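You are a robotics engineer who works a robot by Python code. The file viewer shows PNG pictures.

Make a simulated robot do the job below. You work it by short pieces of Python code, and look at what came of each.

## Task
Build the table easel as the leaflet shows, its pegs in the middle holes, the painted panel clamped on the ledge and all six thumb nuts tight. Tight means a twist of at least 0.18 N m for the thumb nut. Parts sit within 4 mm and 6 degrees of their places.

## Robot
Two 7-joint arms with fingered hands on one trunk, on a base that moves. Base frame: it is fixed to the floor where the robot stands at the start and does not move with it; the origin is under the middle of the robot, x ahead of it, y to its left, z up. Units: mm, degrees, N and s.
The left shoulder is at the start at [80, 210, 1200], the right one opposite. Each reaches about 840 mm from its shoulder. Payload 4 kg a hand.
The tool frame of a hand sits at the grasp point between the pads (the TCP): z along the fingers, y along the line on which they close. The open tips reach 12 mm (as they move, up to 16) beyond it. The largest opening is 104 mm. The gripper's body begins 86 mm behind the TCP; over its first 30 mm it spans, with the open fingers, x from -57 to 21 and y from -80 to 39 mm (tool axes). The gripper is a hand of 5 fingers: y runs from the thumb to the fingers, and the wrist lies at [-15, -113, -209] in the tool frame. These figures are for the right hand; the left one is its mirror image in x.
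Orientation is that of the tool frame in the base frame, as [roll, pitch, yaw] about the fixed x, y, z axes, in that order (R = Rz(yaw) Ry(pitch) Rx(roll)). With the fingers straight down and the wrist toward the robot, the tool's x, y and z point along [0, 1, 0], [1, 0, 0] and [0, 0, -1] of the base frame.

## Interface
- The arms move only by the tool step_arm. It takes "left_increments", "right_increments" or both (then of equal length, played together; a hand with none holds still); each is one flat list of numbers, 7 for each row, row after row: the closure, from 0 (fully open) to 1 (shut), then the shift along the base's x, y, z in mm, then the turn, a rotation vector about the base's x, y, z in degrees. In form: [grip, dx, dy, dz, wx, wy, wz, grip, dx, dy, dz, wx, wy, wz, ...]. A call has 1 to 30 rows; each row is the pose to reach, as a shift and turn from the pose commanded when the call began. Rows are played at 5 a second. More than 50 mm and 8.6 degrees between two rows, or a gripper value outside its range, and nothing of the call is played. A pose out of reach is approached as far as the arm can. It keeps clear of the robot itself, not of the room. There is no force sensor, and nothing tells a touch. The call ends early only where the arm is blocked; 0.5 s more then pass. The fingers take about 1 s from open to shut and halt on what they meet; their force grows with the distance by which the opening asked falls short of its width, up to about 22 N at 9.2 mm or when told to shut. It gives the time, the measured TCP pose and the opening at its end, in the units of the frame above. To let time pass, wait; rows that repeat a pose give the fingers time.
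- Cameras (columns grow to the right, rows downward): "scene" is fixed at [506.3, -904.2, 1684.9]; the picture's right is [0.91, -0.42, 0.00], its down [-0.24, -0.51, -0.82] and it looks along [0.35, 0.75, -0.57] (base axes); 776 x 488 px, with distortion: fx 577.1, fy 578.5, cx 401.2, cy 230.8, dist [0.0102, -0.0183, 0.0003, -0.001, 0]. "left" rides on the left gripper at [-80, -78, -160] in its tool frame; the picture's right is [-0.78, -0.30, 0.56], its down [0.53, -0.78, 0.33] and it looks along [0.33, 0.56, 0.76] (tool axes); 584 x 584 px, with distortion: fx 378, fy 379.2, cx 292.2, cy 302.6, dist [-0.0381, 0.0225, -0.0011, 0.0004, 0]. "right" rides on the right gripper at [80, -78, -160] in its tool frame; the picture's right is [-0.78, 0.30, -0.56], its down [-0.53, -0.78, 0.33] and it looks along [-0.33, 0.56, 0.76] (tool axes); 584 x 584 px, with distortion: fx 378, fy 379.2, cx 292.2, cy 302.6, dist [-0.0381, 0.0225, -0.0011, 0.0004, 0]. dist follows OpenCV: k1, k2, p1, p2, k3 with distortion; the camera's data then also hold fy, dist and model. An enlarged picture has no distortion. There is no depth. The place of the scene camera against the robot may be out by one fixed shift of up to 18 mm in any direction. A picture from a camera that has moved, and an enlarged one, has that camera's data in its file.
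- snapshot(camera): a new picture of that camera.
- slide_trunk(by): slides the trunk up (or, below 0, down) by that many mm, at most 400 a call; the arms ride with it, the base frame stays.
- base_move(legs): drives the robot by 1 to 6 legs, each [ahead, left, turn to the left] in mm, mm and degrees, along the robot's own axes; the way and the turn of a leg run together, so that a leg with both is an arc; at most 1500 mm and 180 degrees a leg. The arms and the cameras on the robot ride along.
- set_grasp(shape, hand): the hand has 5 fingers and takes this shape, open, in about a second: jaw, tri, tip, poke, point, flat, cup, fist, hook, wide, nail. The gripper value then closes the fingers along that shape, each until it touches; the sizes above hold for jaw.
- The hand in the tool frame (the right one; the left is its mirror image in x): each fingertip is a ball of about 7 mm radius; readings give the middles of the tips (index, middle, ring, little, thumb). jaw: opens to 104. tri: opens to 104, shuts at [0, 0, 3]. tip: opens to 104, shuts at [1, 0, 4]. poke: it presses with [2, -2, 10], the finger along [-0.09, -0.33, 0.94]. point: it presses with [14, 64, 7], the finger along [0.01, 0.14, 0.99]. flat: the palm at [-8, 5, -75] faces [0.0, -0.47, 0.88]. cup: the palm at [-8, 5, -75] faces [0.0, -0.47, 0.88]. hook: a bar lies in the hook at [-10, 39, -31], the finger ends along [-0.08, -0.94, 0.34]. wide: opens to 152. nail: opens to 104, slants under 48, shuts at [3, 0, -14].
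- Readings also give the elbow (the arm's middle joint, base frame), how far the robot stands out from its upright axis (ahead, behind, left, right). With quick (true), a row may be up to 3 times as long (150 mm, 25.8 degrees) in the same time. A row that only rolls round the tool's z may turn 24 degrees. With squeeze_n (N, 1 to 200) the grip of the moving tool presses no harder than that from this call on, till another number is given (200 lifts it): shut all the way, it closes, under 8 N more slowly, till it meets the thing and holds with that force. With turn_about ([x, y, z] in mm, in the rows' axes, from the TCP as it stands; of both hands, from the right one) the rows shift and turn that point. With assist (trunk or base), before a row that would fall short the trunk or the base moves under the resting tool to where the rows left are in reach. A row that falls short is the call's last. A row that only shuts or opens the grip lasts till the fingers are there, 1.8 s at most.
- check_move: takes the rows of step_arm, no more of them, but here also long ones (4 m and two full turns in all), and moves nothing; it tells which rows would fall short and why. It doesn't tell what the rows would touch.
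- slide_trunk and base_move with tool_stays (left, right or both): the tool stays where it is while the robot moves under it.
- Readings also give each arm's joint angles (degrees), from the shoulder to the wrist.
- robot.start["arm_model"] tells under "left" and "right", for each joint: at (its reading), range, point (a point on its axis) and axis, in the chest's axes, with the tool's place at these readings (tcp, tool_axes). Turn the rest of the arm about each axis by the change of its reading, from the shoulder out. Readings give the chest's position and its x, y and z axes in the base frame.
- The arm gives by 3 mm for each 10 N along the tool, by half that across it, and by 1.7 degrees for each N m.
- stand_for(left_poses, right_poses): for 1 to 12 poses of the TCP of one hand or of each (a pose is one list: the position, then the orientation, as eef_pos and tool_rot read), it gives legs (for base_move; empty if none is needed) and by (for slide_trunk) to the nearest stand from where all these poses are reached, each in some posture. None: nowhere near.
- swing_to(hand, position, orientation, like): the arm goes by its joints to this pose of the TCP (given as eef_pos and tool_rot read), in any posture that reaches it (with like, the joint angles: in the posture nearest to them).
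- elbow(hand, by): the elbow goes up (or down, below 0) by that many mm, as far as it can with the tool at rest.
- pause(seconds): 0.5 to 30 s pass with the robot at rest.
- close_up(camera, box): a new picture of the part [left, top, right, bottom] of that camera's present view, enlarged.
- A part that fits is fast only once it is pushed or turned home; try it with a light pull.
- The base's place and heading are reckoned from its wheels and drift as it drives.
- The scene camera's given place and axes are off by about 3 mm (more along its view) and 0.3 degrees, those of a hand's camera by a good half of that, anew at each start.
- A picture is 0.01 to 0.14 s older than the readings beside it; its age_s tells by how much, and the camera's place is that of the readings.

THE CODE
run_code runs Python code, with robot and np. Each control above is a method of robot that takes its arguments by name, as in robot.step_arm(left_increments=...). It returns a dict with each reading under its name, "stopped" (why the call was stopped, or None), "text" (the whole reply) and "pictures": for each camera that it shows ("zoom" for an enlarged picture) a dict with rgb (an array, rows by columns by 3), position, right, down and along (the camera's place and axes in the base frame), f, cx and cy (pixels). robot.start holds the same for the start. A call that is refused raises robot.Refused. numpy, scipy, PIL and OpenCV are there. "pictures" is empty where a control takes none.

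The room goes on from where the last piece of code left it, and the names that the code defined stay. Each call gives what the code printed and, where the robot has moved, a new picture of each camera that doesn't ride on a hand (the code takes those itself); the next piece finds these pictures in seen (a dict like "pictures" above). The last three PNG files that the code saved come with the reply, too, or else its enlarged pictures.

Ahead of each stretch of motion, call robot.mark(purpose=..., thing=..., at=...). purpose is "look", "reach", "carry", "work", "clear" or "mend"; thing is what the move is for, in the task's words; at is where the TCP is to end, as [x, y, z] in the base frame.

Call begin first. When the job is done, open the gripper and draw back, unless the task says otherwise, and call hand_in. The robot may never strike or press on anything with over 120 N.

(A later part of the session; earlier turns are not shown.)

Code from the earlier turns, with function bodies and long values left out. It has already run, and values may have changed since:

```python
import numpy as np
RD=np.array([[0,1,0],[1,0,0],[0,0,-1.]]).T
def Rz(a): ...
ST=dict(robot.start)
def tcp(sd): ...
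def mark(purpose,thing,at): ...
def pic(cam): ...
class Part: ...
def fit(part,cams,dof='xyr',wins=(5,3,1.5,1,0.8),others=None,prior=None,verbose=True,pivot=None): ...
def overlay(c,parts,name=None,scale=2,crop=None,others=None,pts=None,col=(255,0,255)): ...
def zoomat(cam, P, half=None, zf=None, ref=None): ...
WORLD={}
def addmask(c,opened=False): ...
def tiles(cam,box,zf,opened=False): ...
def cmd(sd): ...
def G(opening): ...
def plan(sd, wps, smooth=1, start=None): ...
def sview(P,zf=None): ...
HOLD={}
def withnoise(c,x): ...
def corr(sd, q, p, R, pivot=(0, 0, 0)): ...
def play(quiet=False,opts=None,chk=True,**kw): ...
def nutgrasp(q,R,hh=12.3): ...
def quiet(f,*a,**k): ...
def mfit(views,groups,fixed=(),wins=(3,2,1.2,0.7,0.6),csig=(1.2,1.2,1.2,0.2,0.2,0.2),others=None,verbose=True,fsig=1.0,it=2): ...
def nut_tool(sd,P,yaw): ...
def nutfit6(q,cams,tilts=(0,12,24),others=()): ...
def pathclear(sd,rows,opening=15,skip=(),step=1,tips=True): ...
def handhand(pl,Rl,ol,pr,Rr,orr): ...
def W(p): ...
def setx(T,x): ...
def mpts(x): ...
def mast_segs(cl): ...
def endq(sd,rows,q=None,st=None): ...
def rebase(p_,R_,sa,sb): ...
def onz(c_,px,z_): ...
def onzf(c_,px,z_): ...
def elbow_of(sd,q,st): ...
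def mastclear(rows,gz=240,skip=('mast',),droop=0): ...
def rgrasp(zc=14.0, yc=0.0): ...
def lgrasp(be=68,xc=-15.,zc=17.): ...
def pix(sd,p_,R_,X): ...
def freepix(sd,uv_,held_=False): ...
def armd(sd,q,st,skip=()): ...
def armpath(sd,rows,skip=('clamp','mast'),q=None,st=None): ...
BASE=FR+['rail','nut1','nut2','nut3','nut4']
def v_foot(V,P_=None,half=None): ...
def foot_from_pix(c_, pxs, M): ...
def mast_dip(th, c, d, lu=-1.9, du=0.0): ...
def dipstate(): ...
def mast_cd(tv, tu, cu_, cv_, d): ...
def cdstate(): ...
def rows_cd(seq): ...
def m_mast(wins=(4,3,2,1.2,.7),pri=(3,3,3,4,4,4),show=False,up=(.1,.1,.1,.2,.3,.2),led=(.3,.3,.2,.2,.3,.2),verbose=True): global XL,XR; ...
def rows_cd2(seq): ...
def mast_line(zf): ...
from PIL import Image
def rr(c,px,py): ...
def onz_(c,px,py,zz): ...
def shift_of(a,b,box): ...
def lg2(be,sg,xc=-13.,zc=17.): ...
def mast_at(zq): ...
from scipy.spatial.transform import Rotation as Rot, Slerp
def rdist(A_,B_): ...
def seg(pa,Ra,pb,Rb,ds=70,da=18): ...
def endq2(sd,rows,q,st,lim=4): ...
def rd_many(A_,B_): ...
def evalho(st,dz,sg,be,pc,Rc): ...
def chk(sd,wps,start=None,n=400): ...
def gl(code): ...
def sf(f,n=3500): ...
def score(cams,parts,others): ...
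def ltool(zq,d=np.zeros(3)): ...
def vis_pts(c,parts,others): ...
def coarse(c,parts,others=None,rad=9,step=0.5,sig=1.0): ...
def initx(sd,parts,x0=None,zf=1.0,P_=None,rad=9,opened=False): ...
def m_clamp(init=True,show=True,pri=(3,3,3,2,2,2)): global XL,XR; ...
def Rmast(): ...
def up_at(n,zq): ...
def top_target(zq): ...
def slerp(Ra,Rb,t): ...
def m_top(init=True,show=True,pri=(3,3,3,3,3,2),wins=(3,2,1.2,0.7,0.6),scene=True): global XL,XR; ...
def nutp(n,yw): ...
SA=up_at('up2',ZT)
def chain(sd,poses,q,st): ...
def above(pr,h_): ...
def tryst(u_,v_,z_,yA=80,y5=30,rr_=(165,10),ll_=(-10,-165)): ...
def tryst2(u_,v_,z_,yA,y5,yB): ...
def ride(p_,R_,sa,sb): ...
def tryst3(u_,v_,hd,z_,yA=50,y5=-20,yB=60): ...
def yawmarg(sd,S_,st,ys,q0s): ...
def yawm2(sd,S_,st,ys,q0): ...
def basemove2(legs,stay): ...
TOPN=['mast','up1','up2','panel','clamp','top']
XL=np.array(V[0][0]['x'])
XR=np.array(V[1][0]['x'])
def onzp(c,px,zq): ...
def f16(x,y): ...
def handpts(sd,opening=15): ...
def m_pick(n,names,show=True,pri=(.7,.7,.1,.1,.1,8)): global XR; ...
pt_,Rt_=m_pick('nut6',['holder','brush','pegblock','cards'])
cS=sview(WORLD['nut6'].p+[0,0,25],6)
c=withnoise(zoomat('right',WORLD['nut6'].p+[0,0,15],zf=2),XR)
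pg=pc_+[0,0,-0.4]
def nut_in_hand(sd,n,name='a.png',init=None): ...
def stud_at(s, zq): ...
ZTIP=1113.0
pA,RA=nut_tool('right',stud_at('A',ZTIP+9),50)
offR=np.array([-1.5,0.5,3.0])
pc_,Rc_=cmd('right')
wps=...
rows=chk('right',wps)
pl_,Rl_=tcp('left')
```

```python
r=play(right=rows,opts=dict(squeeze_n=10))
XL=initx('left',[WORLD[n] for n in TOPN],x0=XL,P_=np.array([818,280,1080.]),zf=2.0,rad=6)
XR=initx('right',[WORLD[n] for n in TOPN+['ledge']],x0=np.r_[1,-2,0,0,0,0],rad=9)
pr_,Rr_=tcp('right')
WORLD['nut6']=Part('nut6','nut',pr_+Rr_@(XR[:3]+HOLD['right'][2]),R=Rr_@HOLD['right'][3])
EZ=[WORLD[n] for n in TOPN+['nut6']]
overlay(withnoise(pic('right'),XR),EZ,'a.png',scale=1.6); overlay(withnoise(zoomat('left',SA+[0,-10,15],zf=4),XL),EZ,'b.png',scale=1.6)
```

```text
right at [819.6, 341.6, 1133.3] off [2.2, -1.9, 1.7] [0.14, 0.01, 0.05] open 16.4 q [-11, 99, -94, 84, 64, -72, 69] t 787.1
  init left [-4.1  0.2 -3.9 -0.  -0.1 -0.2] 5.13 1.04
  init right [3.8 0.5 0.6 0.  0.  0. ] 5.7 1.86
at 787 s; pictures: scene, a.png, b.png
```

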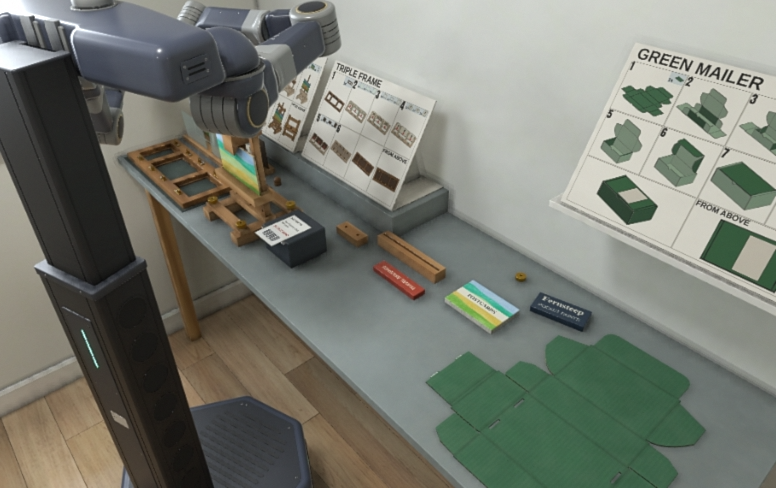

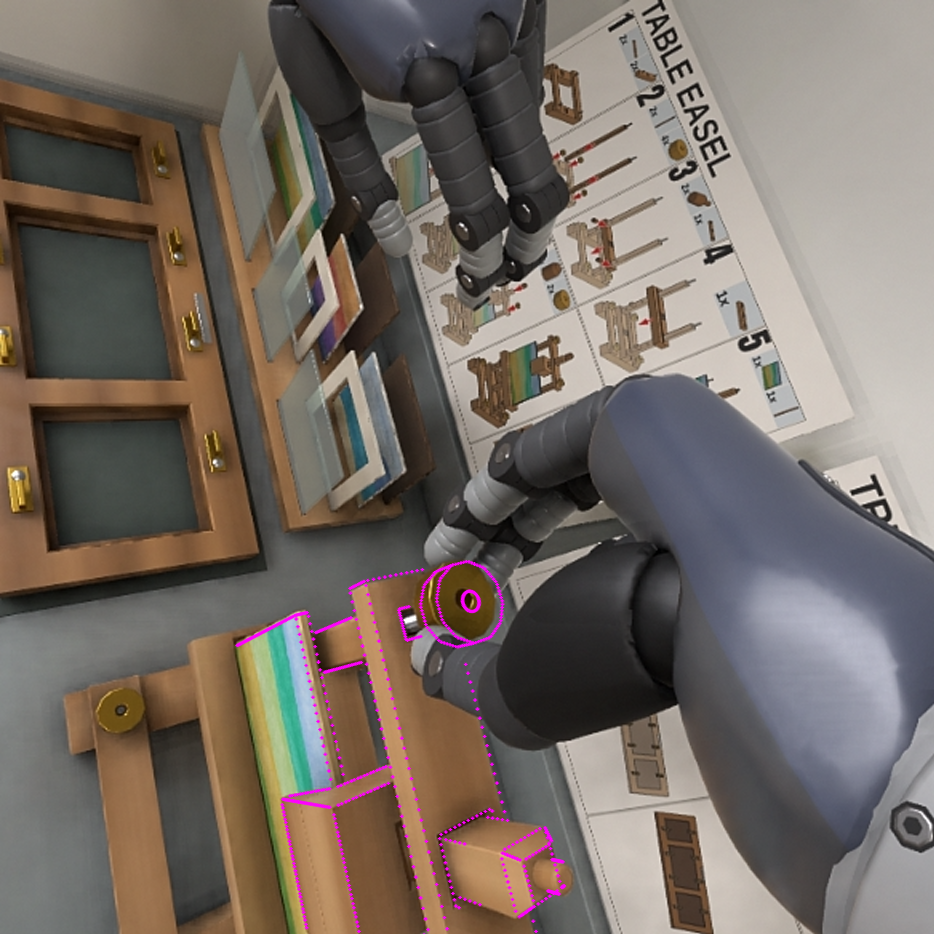

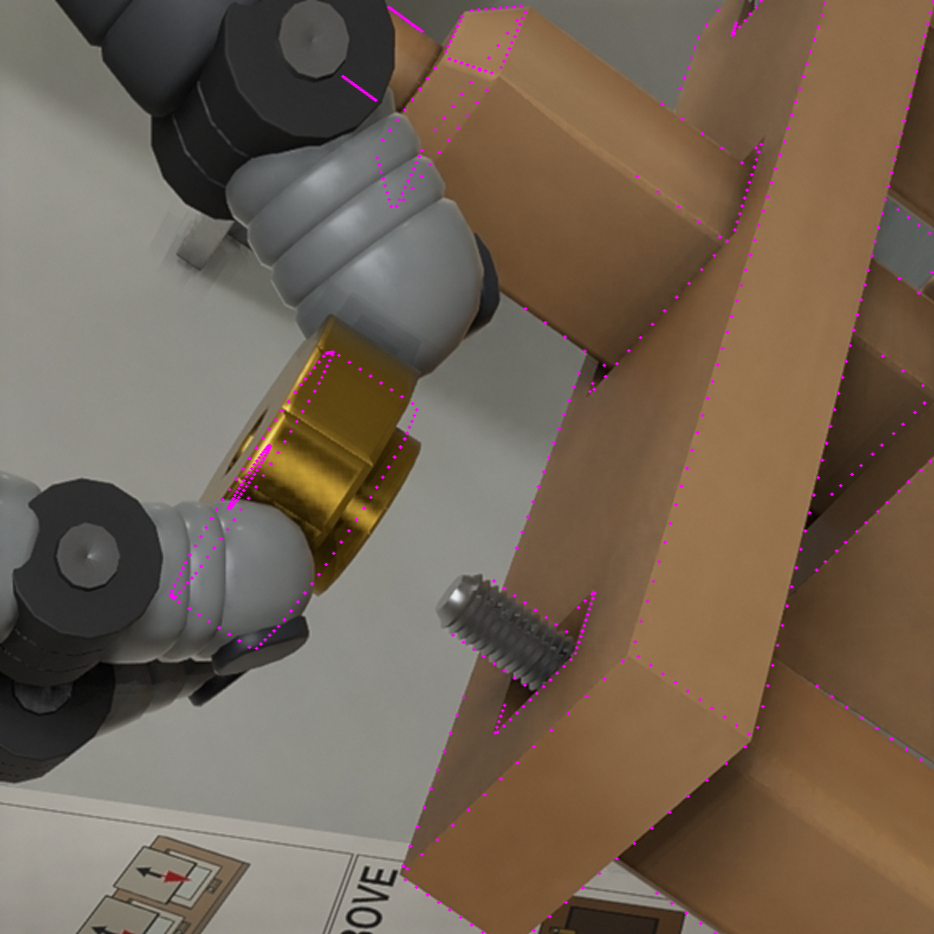

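```python
def m_nut(n,s,init=True,show=True,pri=(1.5,1.5,1.5,2,2,5),wins=(2.5,1.6,1.1,0.7,0.5),search=False,sd='right'):
    global XL,XR
    pr_,Rr_=tcp(sd)
    if init:
        Rx_=Rot.from_rotvec(np.radians(XR[3:])).as_matrix()
        WORLD[n]=Part(n,'nut',pr_+Rr_@(XR[:3]+HOLD[sd][2]),R=Rr_@Rx_@HOLD[sd][3])
    S_=stud_at(s,ZTIP)
    TL_=setx([addmask(zoomat('left',S_+[0,0,3],zf=6))]+tiles('left',[330,0,584,300],3.0),XL)
    TR_=setx([addmask(zoomat('right',S_+[0,0,5],zf=5))]+tiles('right',[0,200,420,584],2.4),XR)
    un='up2' if s=='A' else 'up1'
    grp=[('top',(.5,.5,.15,.15,.3,.3)),('mast',(.15,.15,.15,.3,.3,.4),WORLD['mast'].p),('clamp',(.4,.4,.2,.4,.5,.4)),('panel',(.2,.2,.2,.2,.3,.2),WORLD['panel'].p),('up1',(.1,.1,.1,.2,.2,.2)),('up2',(.1,.1,.1,.2,.2,.2))]
    if search:
        V=quiet(mfit,[TL_,TR_],grp,fixed=['ledge']+BASE,wins=(2,1.2,0.7),csig=(2,2,2,.3,.3,.3),others=[k for k in WORLD if k!=n])
        TL_,TR_=V; cams=[TL_[0],TR_[0]]; q=WORLD[n]; bq=None
        d=q.p-TR_[0]['position']; d/=np.linalg.norm(d)
        for t in (-4,-2,0,2):
            for a in (0,10,20):
                q0=q.copy(); q0.p=q0.p+t*d; q0.R=q0.R@Rz(a)
                q1=fit(q0,cams,'xyzabr',(2,1.2,0.7,0.5),[],(2,2,2,4,4,8),False,[0,0,8]); s_=score(cams,[q1],[])
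                if bq is None or s_>bq[0]: bq=(s_,q1)
        WORLD[n]=bq[1]; print('  search',round(bq[0]),bq[1]); wins=(1.0,0.7,0.5)
    V=mfit([TL_,TR_],[(n,pri,WORLD[n].w([0,0,8]))]+grp,fixed=['ledge']+BASE,wins=wins,csig=(2,2,2,.3,.3,.3),verbose=False)
    XL=np.array(V[0][0]['x']);XR=np.array(V[1][0]['x'])
    q=WORLD[n]; Rx_=Rot.from_rotvec(np.radians(XR[3:])).as_matrix()
    if init: HOLD[sd]=(n,'nut',Rr_.T@(q.p-pr_)-XR[:3],(Rr_@Rx_).T@q.R)
    d=q.p-stud_at(s,q.p[2]); d2=q.p-up_at(un,q.p[2])
    print('nut z %.2f (tip %+.1f, gap %.1f)'%(q.p[2],q.p[2]-ZTIP,q.p[2]-WORLD['top'].p[2]-13.85),'off',d[:2].round(2),'vs upright',d2[:2].round(2),'tilt',np.degrees(q.R[:2,2]-WORLD[un].R[:2,2]).round(1),'sc',round(score([V[0][0]],[q],[])),round(score([V[1][0]],[q],[])),'hand',HOLD[sd][2].round(1) if sd in HOLD else None,'top',WORLD['top'].p.round(1),'XR',XR.round(1))
    if show:
        EZ=[WORLD[k] for k in TOPN+[n]]
        overlay(V[0][0],EZ,'a.png',scale=1.5); overlay(V[1][0],EZ,'b.png',scale=1.5)
    return V
V_=m_nut('nut6','A',search=True)
```

```text
search 90 nut6 p=[816.39, 343.92, 1122.62] yaw=48.26 zaxis=[1.2, 0.4]
nut z 1122.60 (tip +9.6, gap 23.7) off [-2.98  2.31] vs upright [-2.74  2.17] tilt [1.8 0.7] sc 31 59 hand [-0.2 -1.3 11.9] top [ 819.5  260.5 1085.1] XR [ 3.5  0.9 -1.2  0.2 -0.1  0. ]
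at 787 s; pictures: a.png, b.png
```

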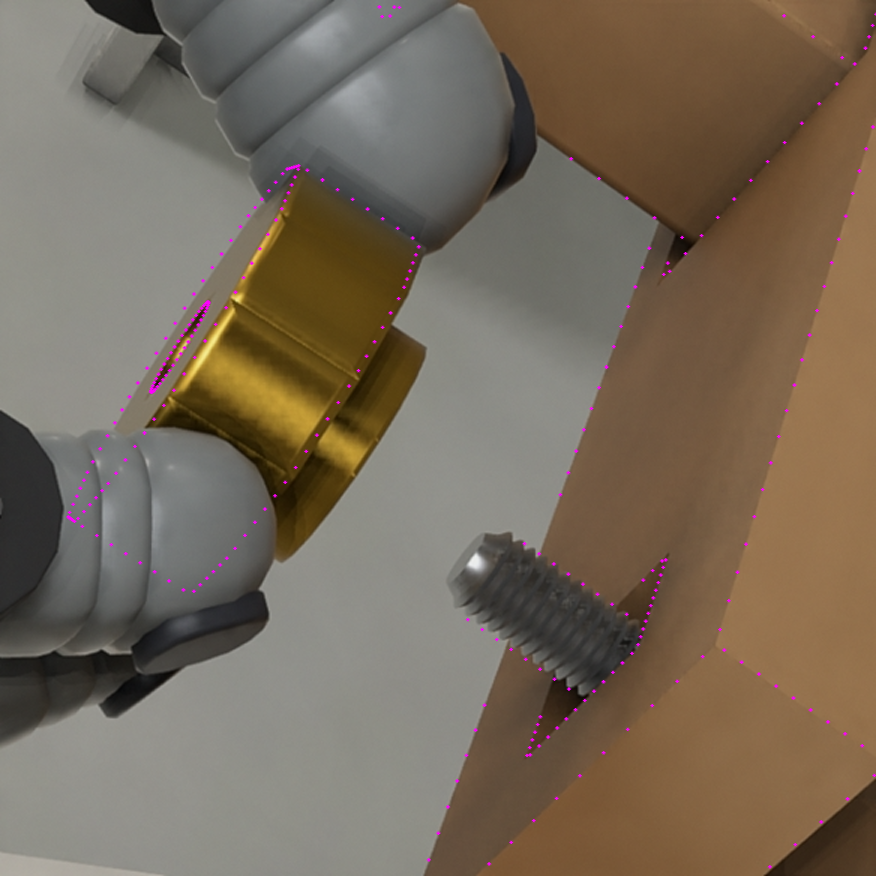

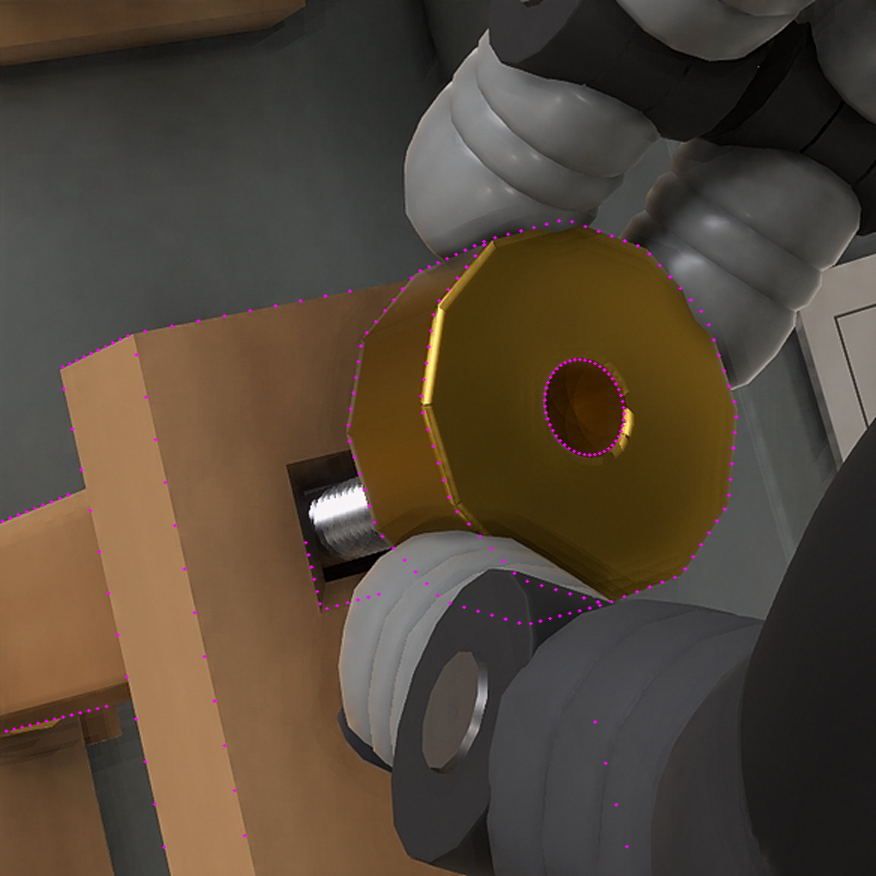

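```python
def nut_goal(n,s,zq,k=1.0):
    q=WORLD[n]; a=WORLD['up2' if s=='A' else 'up1']
    w=np.cross(q.R[:,2],a.R[:,2]); Rn=Rot.from_rotvec(k*w).as_matrix()@q.R
    return corr('right',q,stud_at(s,zq),Rn)
pa_,Ra_=nut_goal('nut6','A',ZTIP+4,0.9); pb_,Rb_=nut_goal('nut6','A',ZTIP+1.6,0.9)
r=play(right=plan('right',[(pa_,Ra_,1,15,10),(pb_,Rb_,1,8,10)]),opts=dict(squeeze_n=10))
V_=m_nut('nut6','A')
```

```text
right at [823.7, 338.8, 1125.1] off [3.5, -2.2, 1.5] [-0.37, -0.1, 0.15] open 16.4 q [-10, 98, -95, 85, 62, -72, 71] t 788.3
nut z 1114.42 (tip +1.4, gap 15.6) off [ 0.73 -0.49] vs upright [ 0.97 -0.65] tilt [ 0.1 -0.3] sc 34 59 hand [ 1.5 -1.  10.1] top [ 819.5  260.1 1085. ] XR [ 1.9 -0.1  0.5  0.1  0.1 -0.2]
at 788 s; pictures: scene, a.png, b.png
```

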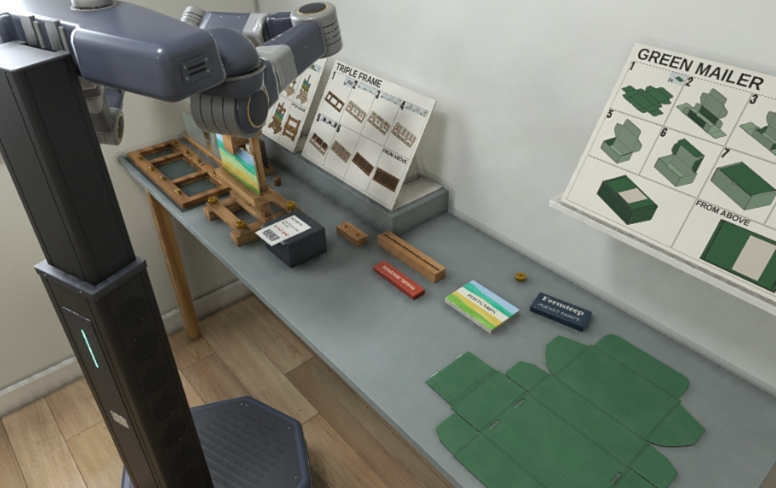

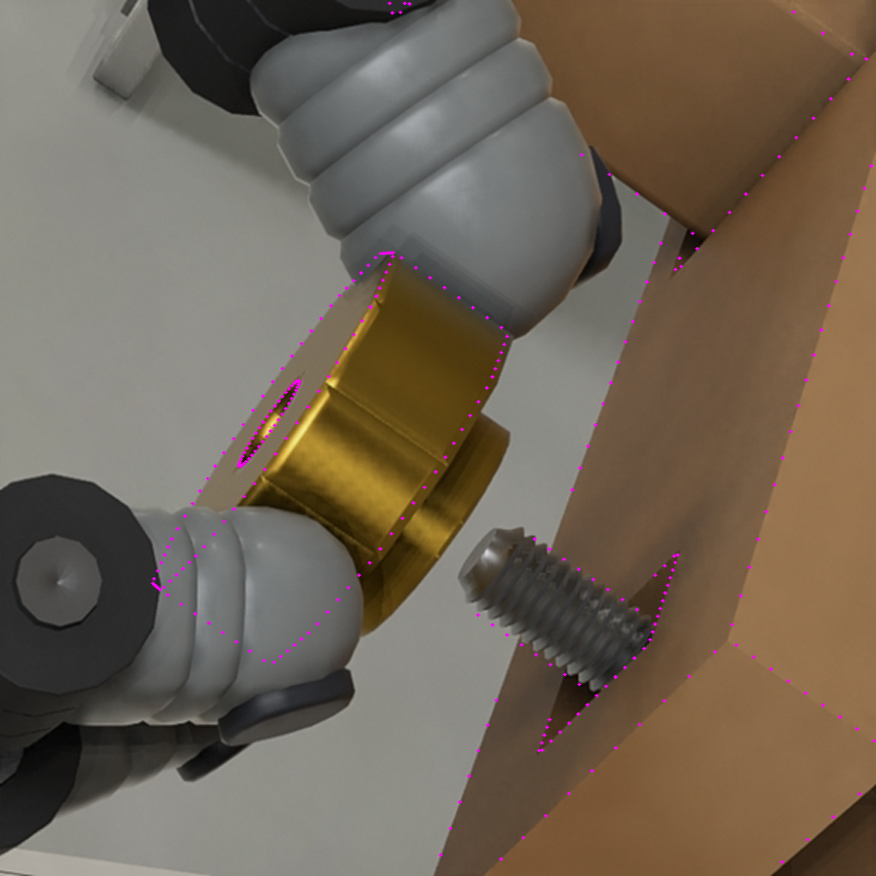

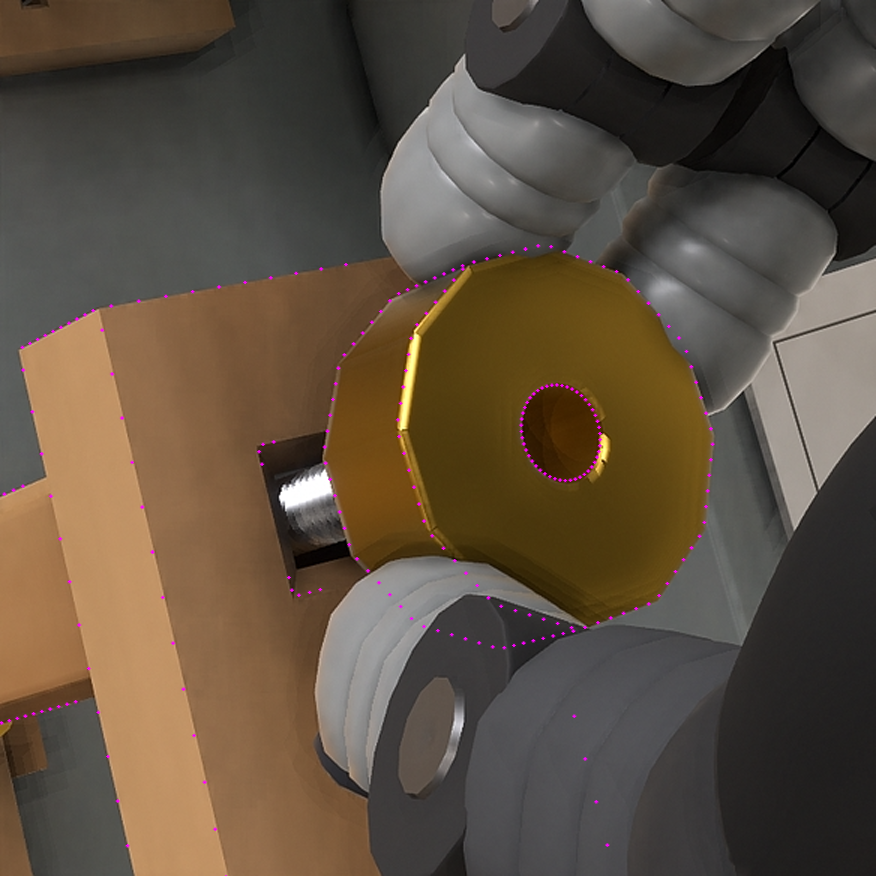

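```python
def nut_dip(n,s,z_to=-4.0,rad=0.55):
    p1,R1=nut_goal(n,s,ZTIP+0.9,0.5); p2,_=nut_goal(n,s,ZTIP+z_to,0.5)
    rows=[(p1,R1,1.0)]
    N=8
    for i in range(1,N+1):
        t=i/N; a=2*np.pi*i/5; rr_=rad*np.sin(np.pi*min(1,t*1.05))**0.5 if i<N else 0
        rows.append((p1+(p2-p1)*t+rr_*np.array([np.cos(a),np.sin(a),0]),R1,1.0))
    return play(right=rows,opts=dict(squeeze_n=10))
mark('work','thumb nut',cmd('right')[0]+[0,0,-5])
r=nut_dip('nut6','A')
V_=m_nut('nut6','A')
```

```text
right at [822.6, 340.1, 1120.4] off [3.1, -1.4, 2.2] [-0.22, -0.07, 0.15] open 17.6 q [-11, 98, -96, 85, 62, -71, 72] t 790.3
nut z 1109.90 (tip -3.1, gap 11.1) off [-1.11  0.36] vs upright [-0.87  0.21] tilt [-1.5 -0.9] sc 41 59 hand [ 1.7 -2.3 10.7] top [ 819.5  260.1 1084.9] XR [ 2.1  0.4 -0.3  0.1 -0.  -0.2]
at 790 s; pictures: scene, a.png, b.png
```

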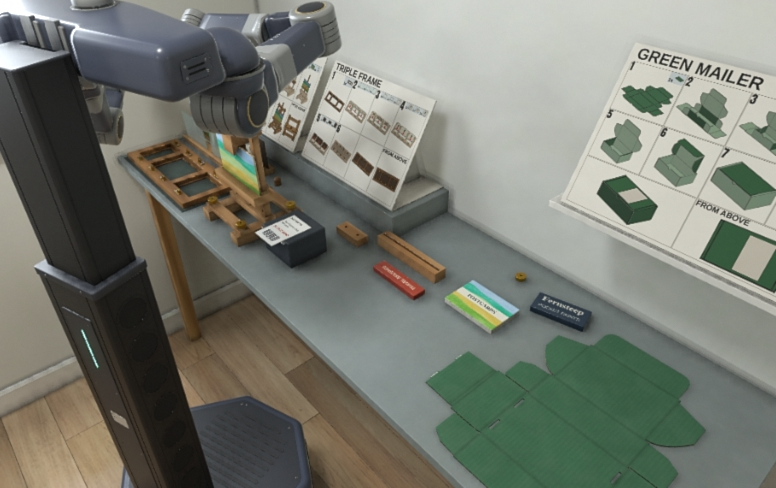

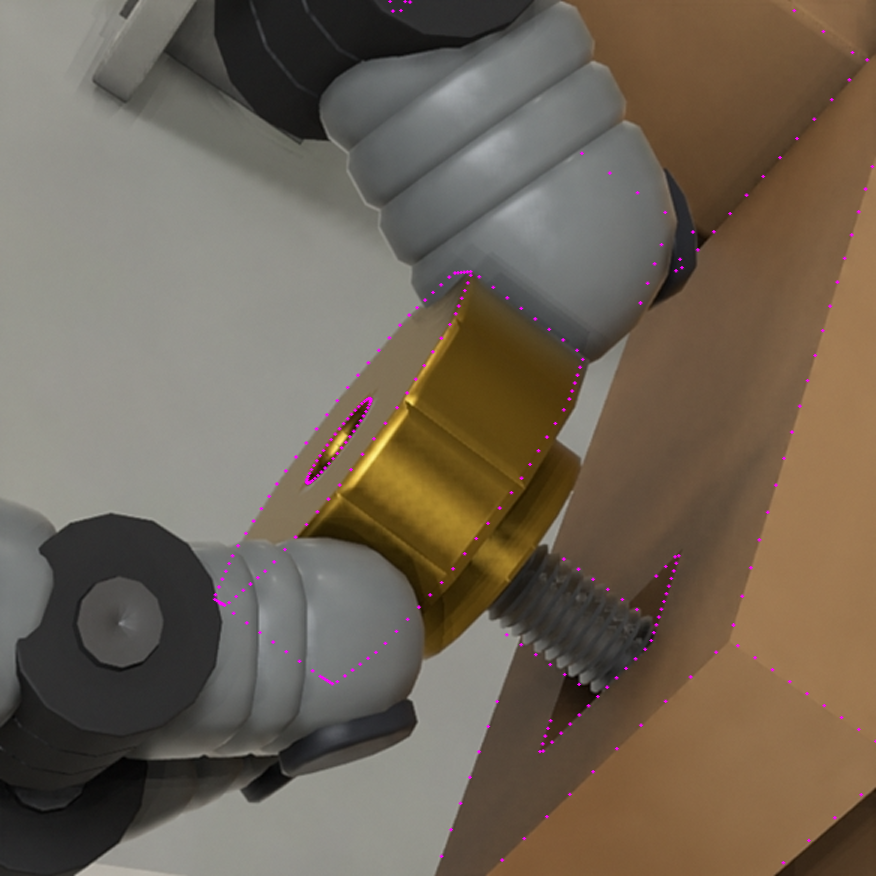

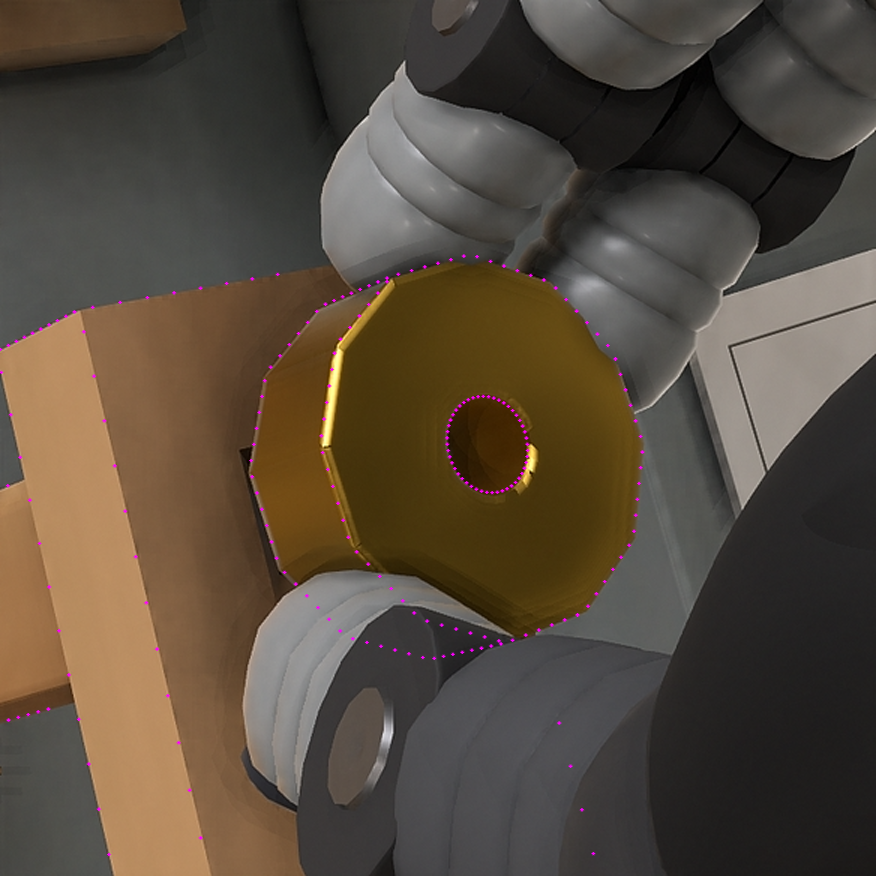

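```python
print(ST['right_fingertips'])
q=WORLD['nut6']
p2,R2=nut_goal('nut6','A',ZTIP-7.2,0.6); p0_,_=cmd('right')
p2[:2]=p0_[:2]+0.7*(p2[:2]-p0_[:2])
r=play(right=plan('right',[(np.r_[p2[:2],p0_[2]-1],R2,1,6,10),(p2,R2,1,6,10)]),opts=dict(squeeze_n=10))
V_=m_nut('nut6','A'); print(ST['right_fingertips'])
```

```text
[[8.4, 15.0, 3.7], [-8.1, 15.0, 2.8], [-25.0, -4.2, -65.9], [-37.1, -6.2, -70.3], [0.2, -16.9, 3.7]]
right at [823.6, 340.9, 1118.5] off [3.2, -0.5, 4.4] [0.0, -0.05, 0.05] open 17.6 q [-11, 98, -96, 84, 63, -70, 71] t 791.5
nut z 1107.52 (tip -5.5, gap 8.7) off [-1.98  0.41] vs upright [-1.76  0.25] tilt [ 2.2 -2.3] sc 13 48 hand [ 3.3 -3.1 11.6] top [ 819.6  260.  1085. ] XR [ 1.1 -0.4 -0.7  0.1 -0.  -0.2]
[[8.4, 15.0, 3.7], [-7.9, 14.4, 3.3], [-25.0, -4.2, -65.9], [-37.1, -6.2, -70.3], [0.2, -16.9, 3.7]]
at 792 s; pictures: scene, a.png, b.png
```

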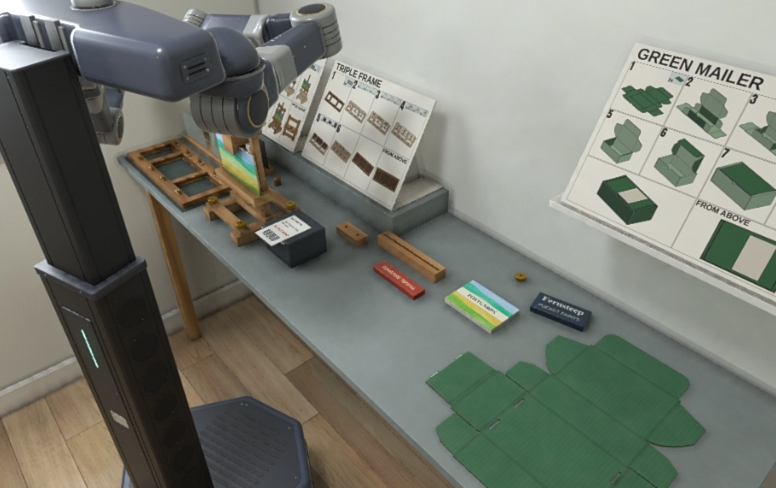

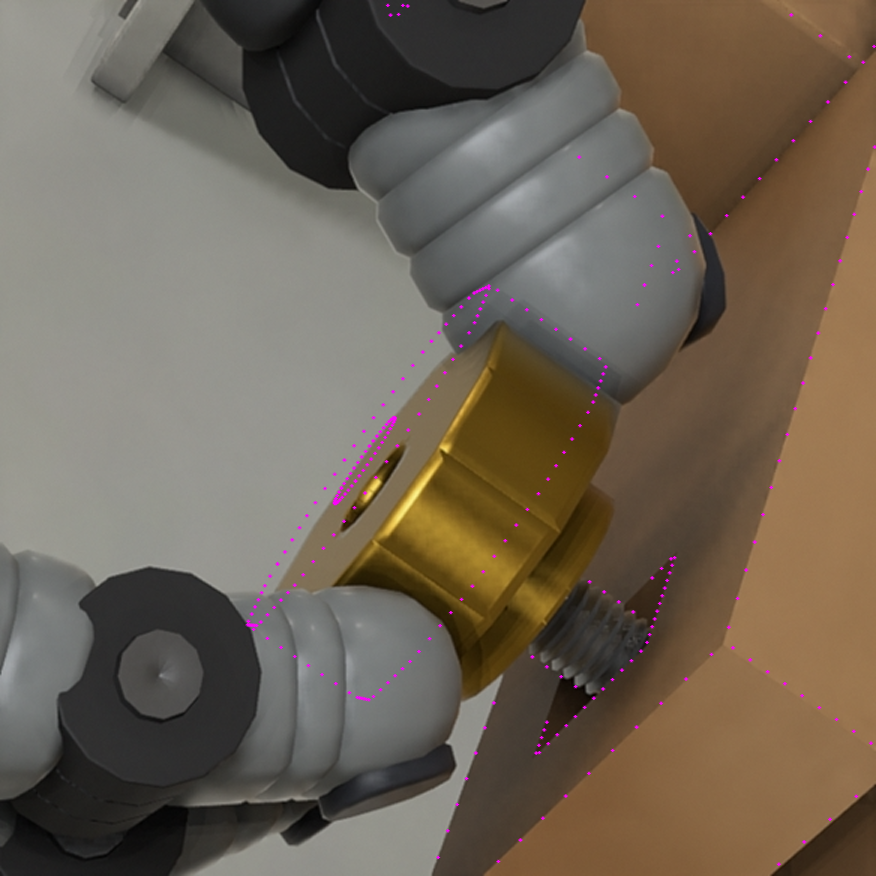

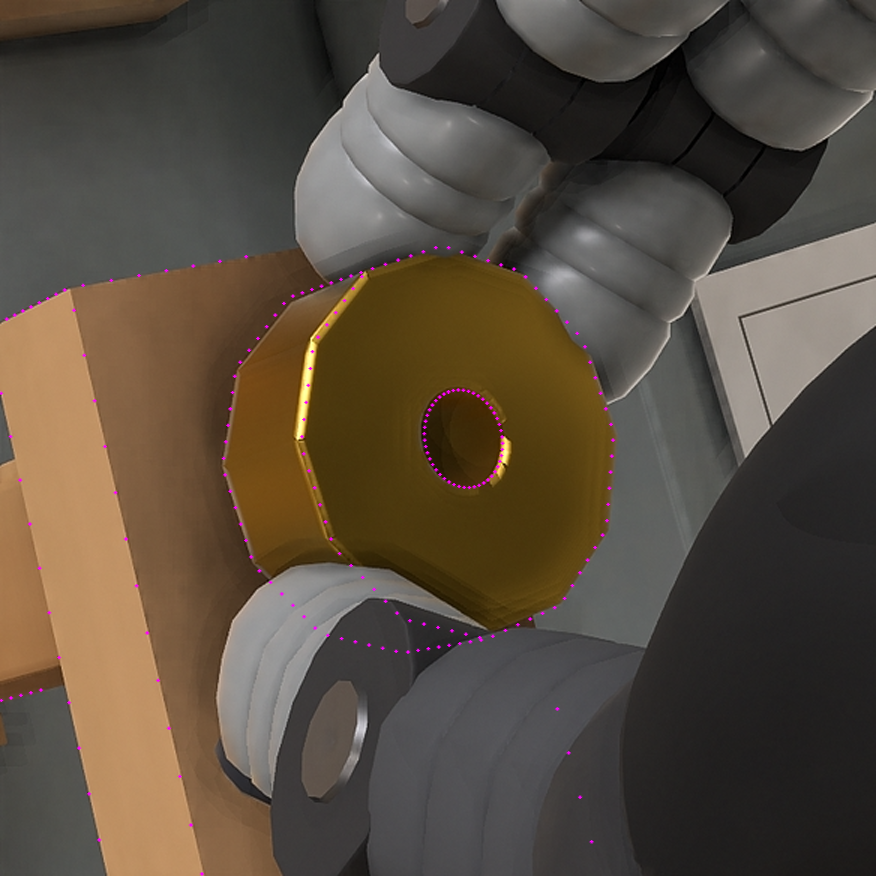

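```python
q=WORLD['nut6']; q.p=stud_at('A',1105.8); q.R=WORLD['up2'].R@Rz(q.yaw()-WORLD['up2'].yaw())
V_=m_nut('nut6','A',init=False,search=True)
pr_,Rr_=tcp('right'); q=WORLD['nut6']; print(Rr_.T@(q.p-pr_)-XR[:3])
```

```text
search 104 nut6 p=[819.84, 340.83, 1105.89] yaw=78.77 zaxis=[-1.0, -0.6]
nut z 1105.88 (tip -7.1, gap 7.1) off [-0.34  0.23] vs upright [-0.1   0.06] tilt [-0.4 -0.6] sc 43 60 hand [ 3.3 -3.1 11.6] top [ 819.6  260.1 1084.9] XR [ 1.1 -0.3 -0.6  0.1 -0.  -0.2]
[ 1.95 -2.24 13.17]
at 792 s; pictures: a.png, b.png
```

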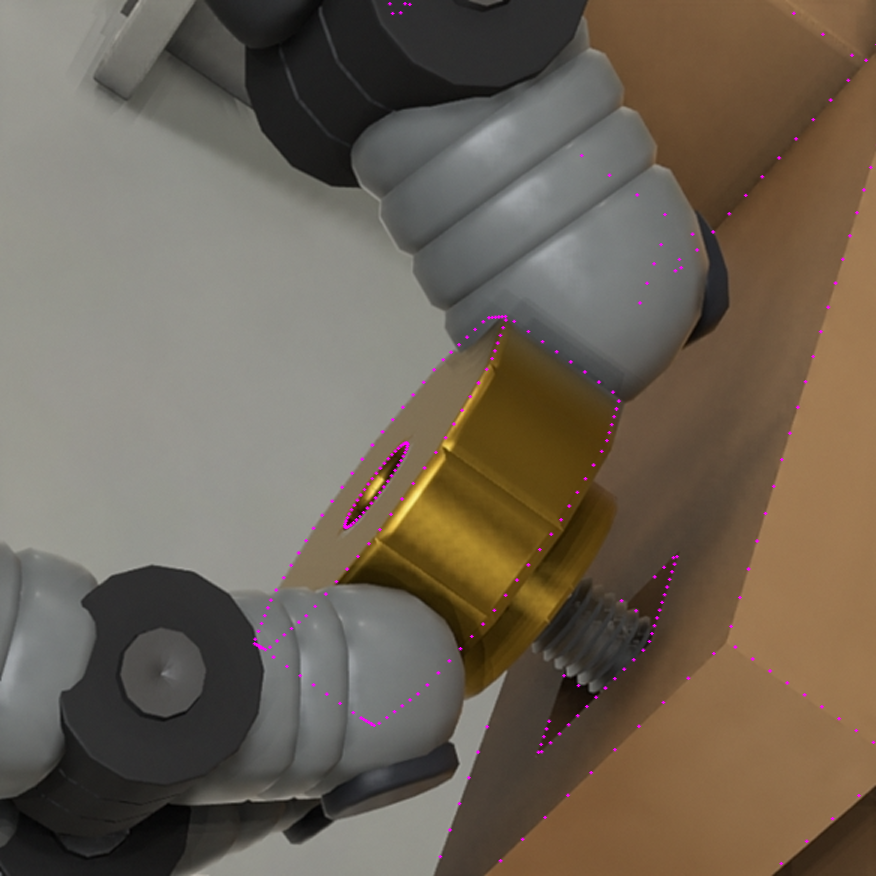

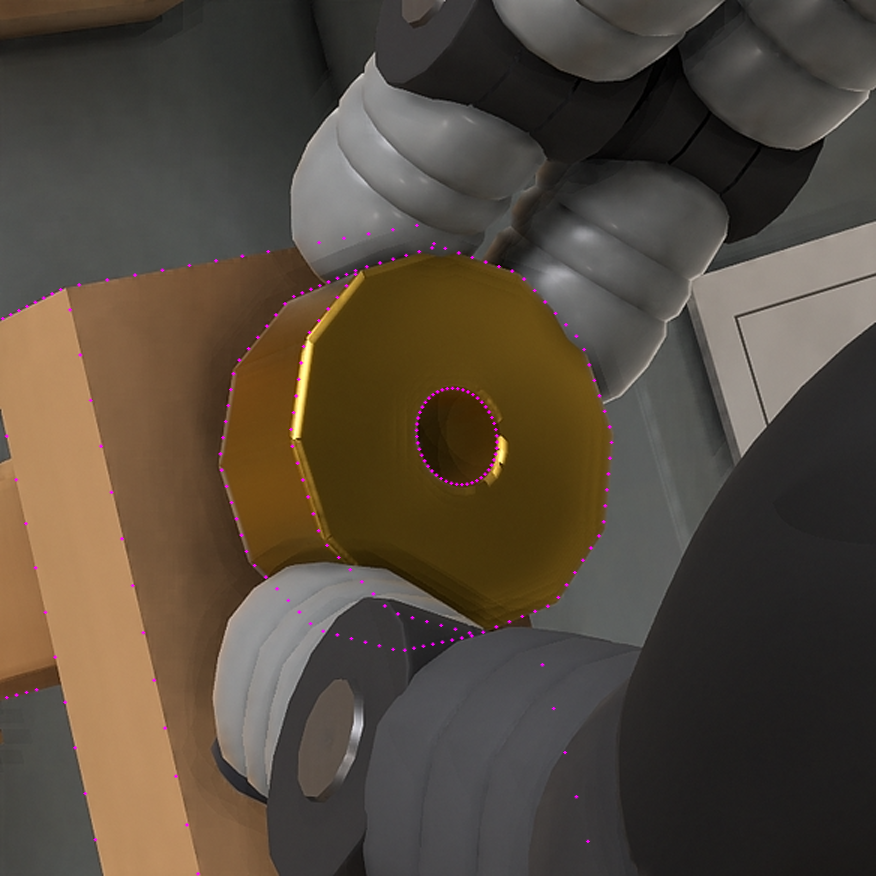

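```python
q=WORLD['nut6']
HOLD['right']=('nut6','nut',Rr_.T@(q.p-pr_)-XR[:3],Rr_.T@q.R)
p0_,R0_=cmd('right')
r=play(right=plan('right',[(p0_+[0.15,0,-3.3],R0_,1,6,10)]),opts=dict(squeeze_n=10))
q.p=stud_at('A',1103.3)
V_=m_nut('nut6','A',init=False,search=True); print(ST['right_fingertips'])
pr_,Rr_=tcp('right'); q=WORLD['nut6']; print(Rr_.T@(q.p-pr_)-XR[:3])
```

```text
right at [822.6, 339.2, 1114.3] off [2.0, -2.2, 3.5] [0.0, -0.05, 0.05] open 17.2 q [-10, 97, -96, 84, 62, -70, 71] t 792.4
  search 105 nut6 p=[819.72, 340.92, 1103.07] yaw=79.78 zaxis=[-0.7, -0.3]
nut z 1103.03 (tip -10.0, gap 4.3) off [-0.41  0.18] vs upright [-0.17  0.05] tilt [-0.2 -0.3] sc 44 61 hand [ 1.9 -2.2 13.2] top [ 819.6  260.1 1084.9] XR [ 2.8 -0.3 -0.5  0.2  0.  -0.2]
[[8.4, 15.0, 3.7], [-7.9, 14.4, 3.3], [-25.0, -4.2, -65.9], [-37.1, -6.2, -70.3], [0.2, -16.9, 3.7]]
[ 0.67 -0.48 11.72]
at 792 s; pictures: scene, a.png, b.png
```

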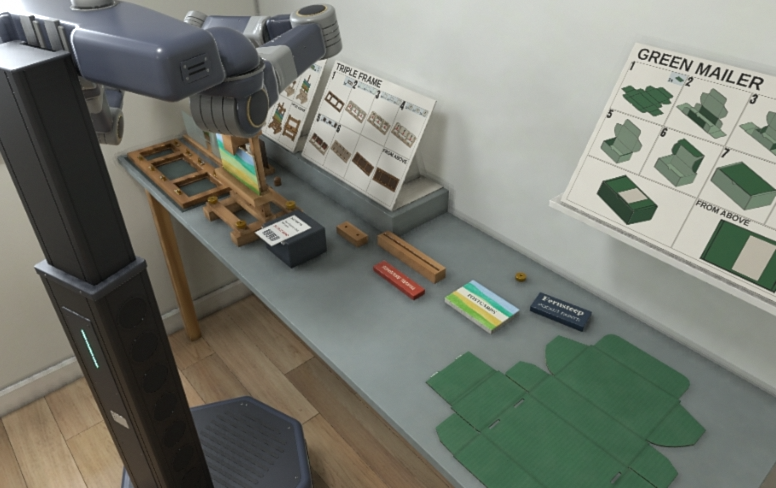

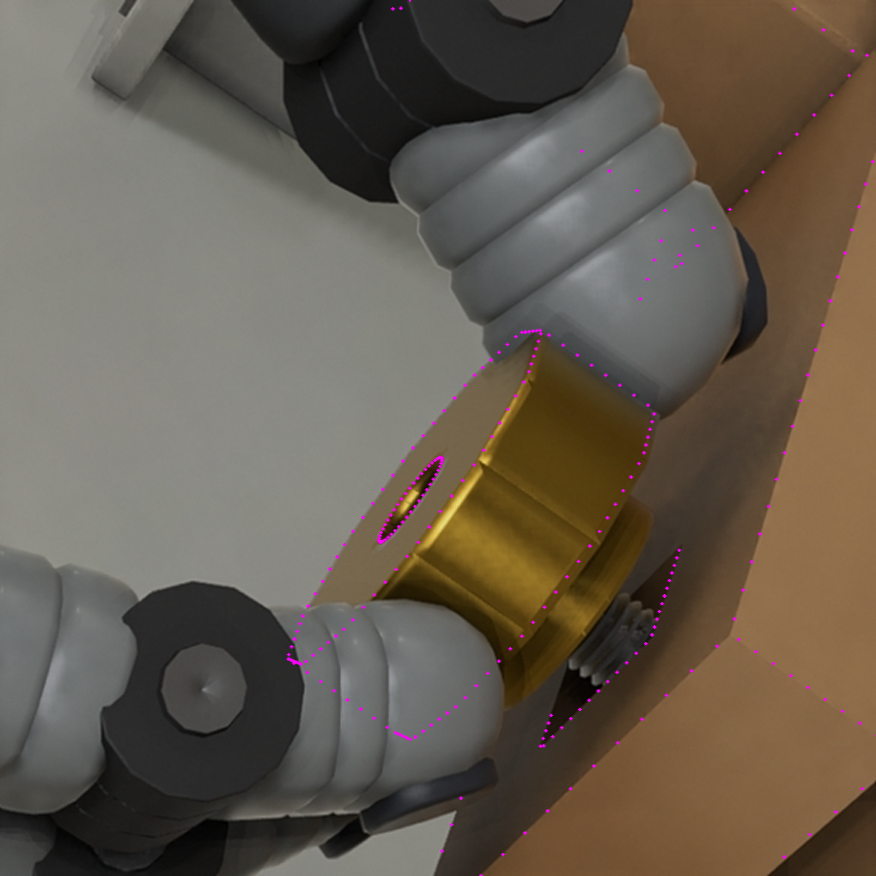

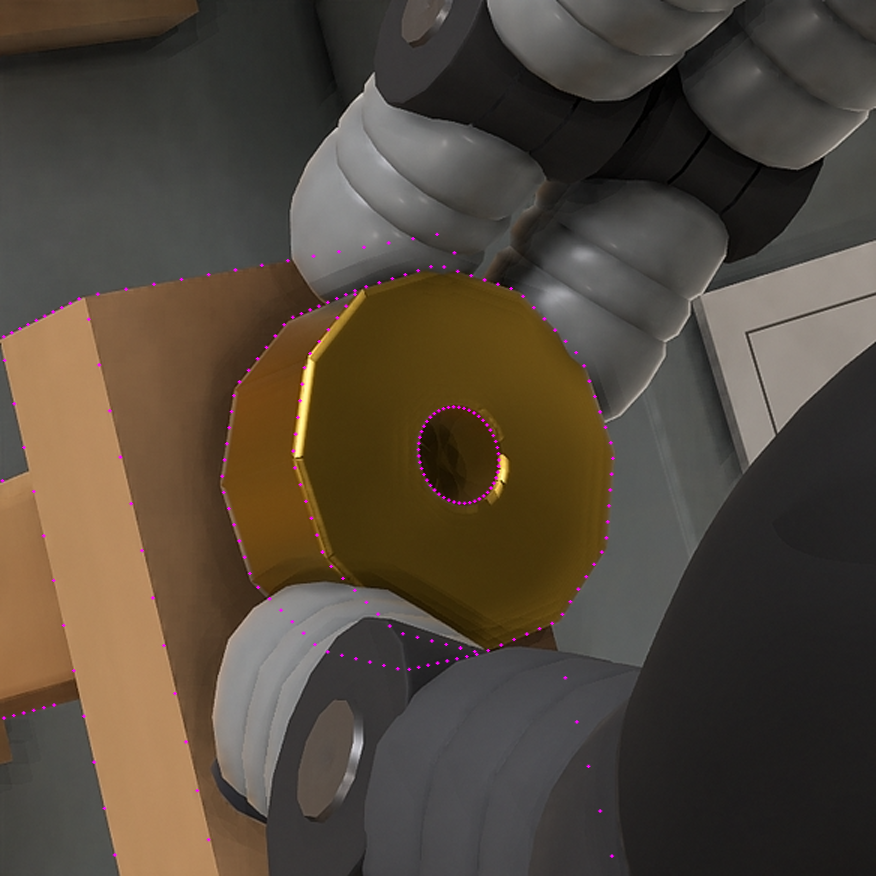

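```python
pc_,Rc_=cmd('right')
g5,R5=nutp('nut5',-18)
offR=np.array([-2,1.5,3.0])
wps=[(pc_+[0,0,22],Rc_,G(35),70,30),(pc_+[25,-15,85],Rc_,G(35),170,30),(np.array([1000,50,1170.]),Rz(25)@RD,G(35),235,35),(np.array([1120,-330,950.]),Rz(-12)@RD,G(35),235,35),(g5-offR+[0,0,32],R5,G(35),150,30)]
rows=chk('right',wps,start=(pc_,Rc_,G(33)))
print(pathclear('right',rows,35,skip=('nut6','top','up2')))
print(armpath('right',rows,skip=('nut6',)))
print(endq('right',rows+[(g5-offR,R5,0)]))
_=chk('right',wps+[(g5-offR,R5,G(35),150,30)])
```

```text
26 1 every row is in reach
[(38.0, 'mast'), (41.6, 'mast'), (45.6, 'mast'), (58.0, 'mast'), (54.7, 'mast'), (63.5, 'mast'), (90.6, 'up1'), (106.3, 'up1'), (134.4, 'up1'), (169.6, 'up1'), (158.2, 'leaf'), (136.4, 'leaf'), (114.6, 'leaf'), (93.1, 'leaf'), (145.6, 'wall'), (133.6, 'wall'), (121.8, 'wall'), (109.7, 'wall'), (96.9, 'wall'), (84.4, 'wall'), (72.7, 'wall'), (62.4, 'wall'), (52.3, 'wall'), (42.3, 'wall'), (28.3, 'nut5'), (18.1, 'nut5')]
[(98, 'mast'), (113, 'mast'), (139, 'mast'), (166, 'mast'), (171, 'mast'), (175, 'mast'), (185, 'up1'), (193, 'up1'), (207, 'up1'), (227, 'top'), (216, 'wleaf'), (207, 'wleaf'), (206, 'wleaf'), (212, 'wleaf'), (222, 'wleaf'), (218, 'wall'), (207, 'wall'), (196, 'wall'), (185, 'wall'), (164, 'wshelf'), (136, 'wshelf'), (123, 'wshelf'), (108, 'wshelf'), (96, 'wshelf'), (88, 'wshelf'), (86, 'wshelf')]
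(array([  63.59,   61.53, -105.16,   29.62,   74.36,  -22.  ,   18.66]), np.float64(18.890497672007513), np.float64(7.394079009925283e-13))
27 1 every row is in reach
at 792 s; pictures: scene
```

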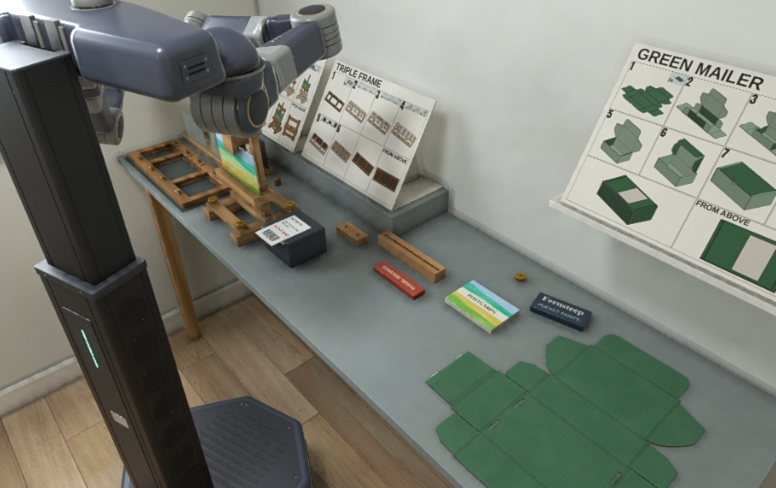

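```python
mark('clear','thumb nut',wps[1][0])
r=play(right=[(pc_,Rc_,G(33))])
HOLD.pop('right',None)
mark('reach','thumb nut',g5)
r=play(right=plan('right',wps))
XR=initx('right',[WORLD[n] for n in ('nut5','cards','paints')],x0=np.r_[2.5,-3.5,0,0,0,0],opened=True,rad=8)
pt_,Rt_=m_pick('nut5',['cards','paints','holder'],pri=(1.5,1.5,.1,.1,.1,8))
Image.fromarray(zoomat('left',SA+[0,0,8],zf=5)['rgb']).save('b.png')
```

```text
right at [823.5, 338.9, 1112.5] off [2.9, -2.4, 1.7] [0.0, -0.05, 0.05] open 32.3 q [-11, 97, -96, 84, 62, -70, 71] t 793.9
right at [1169.9, -408.5, 843.1] off [2.0, -4.4, 1.5] [-0.29, 0.09, -0.05] open 34.1 q [69, 64, -101, 38, 66, -28, 23] t 799.6
  init right [ 3.7 -2.9  0.5  0.   0.   0. ] 6.99 1.33
  right [2.45, -2.31, 0.67, 0.2, 0.31, -0.05] {'nut5': (284, 0.05), 'paints': (69, 0.06)}
   nut5 [1164.13, -402.36, 799.95] [-0.01, -0.0, 7.8] d [-0.29, -0.22, 0.0, -0.01, -0.0, 0.59] sd [0.34, 0.49, 0.1, 0.1, 0.1, 1.14]
true tcp [1167.6 -405.6  843.7] nut in tool [ 2.1 -4.1 43.8] tilt [-0.3  0. ]
at 800 s; pictures: scene, a.png, b.png
```

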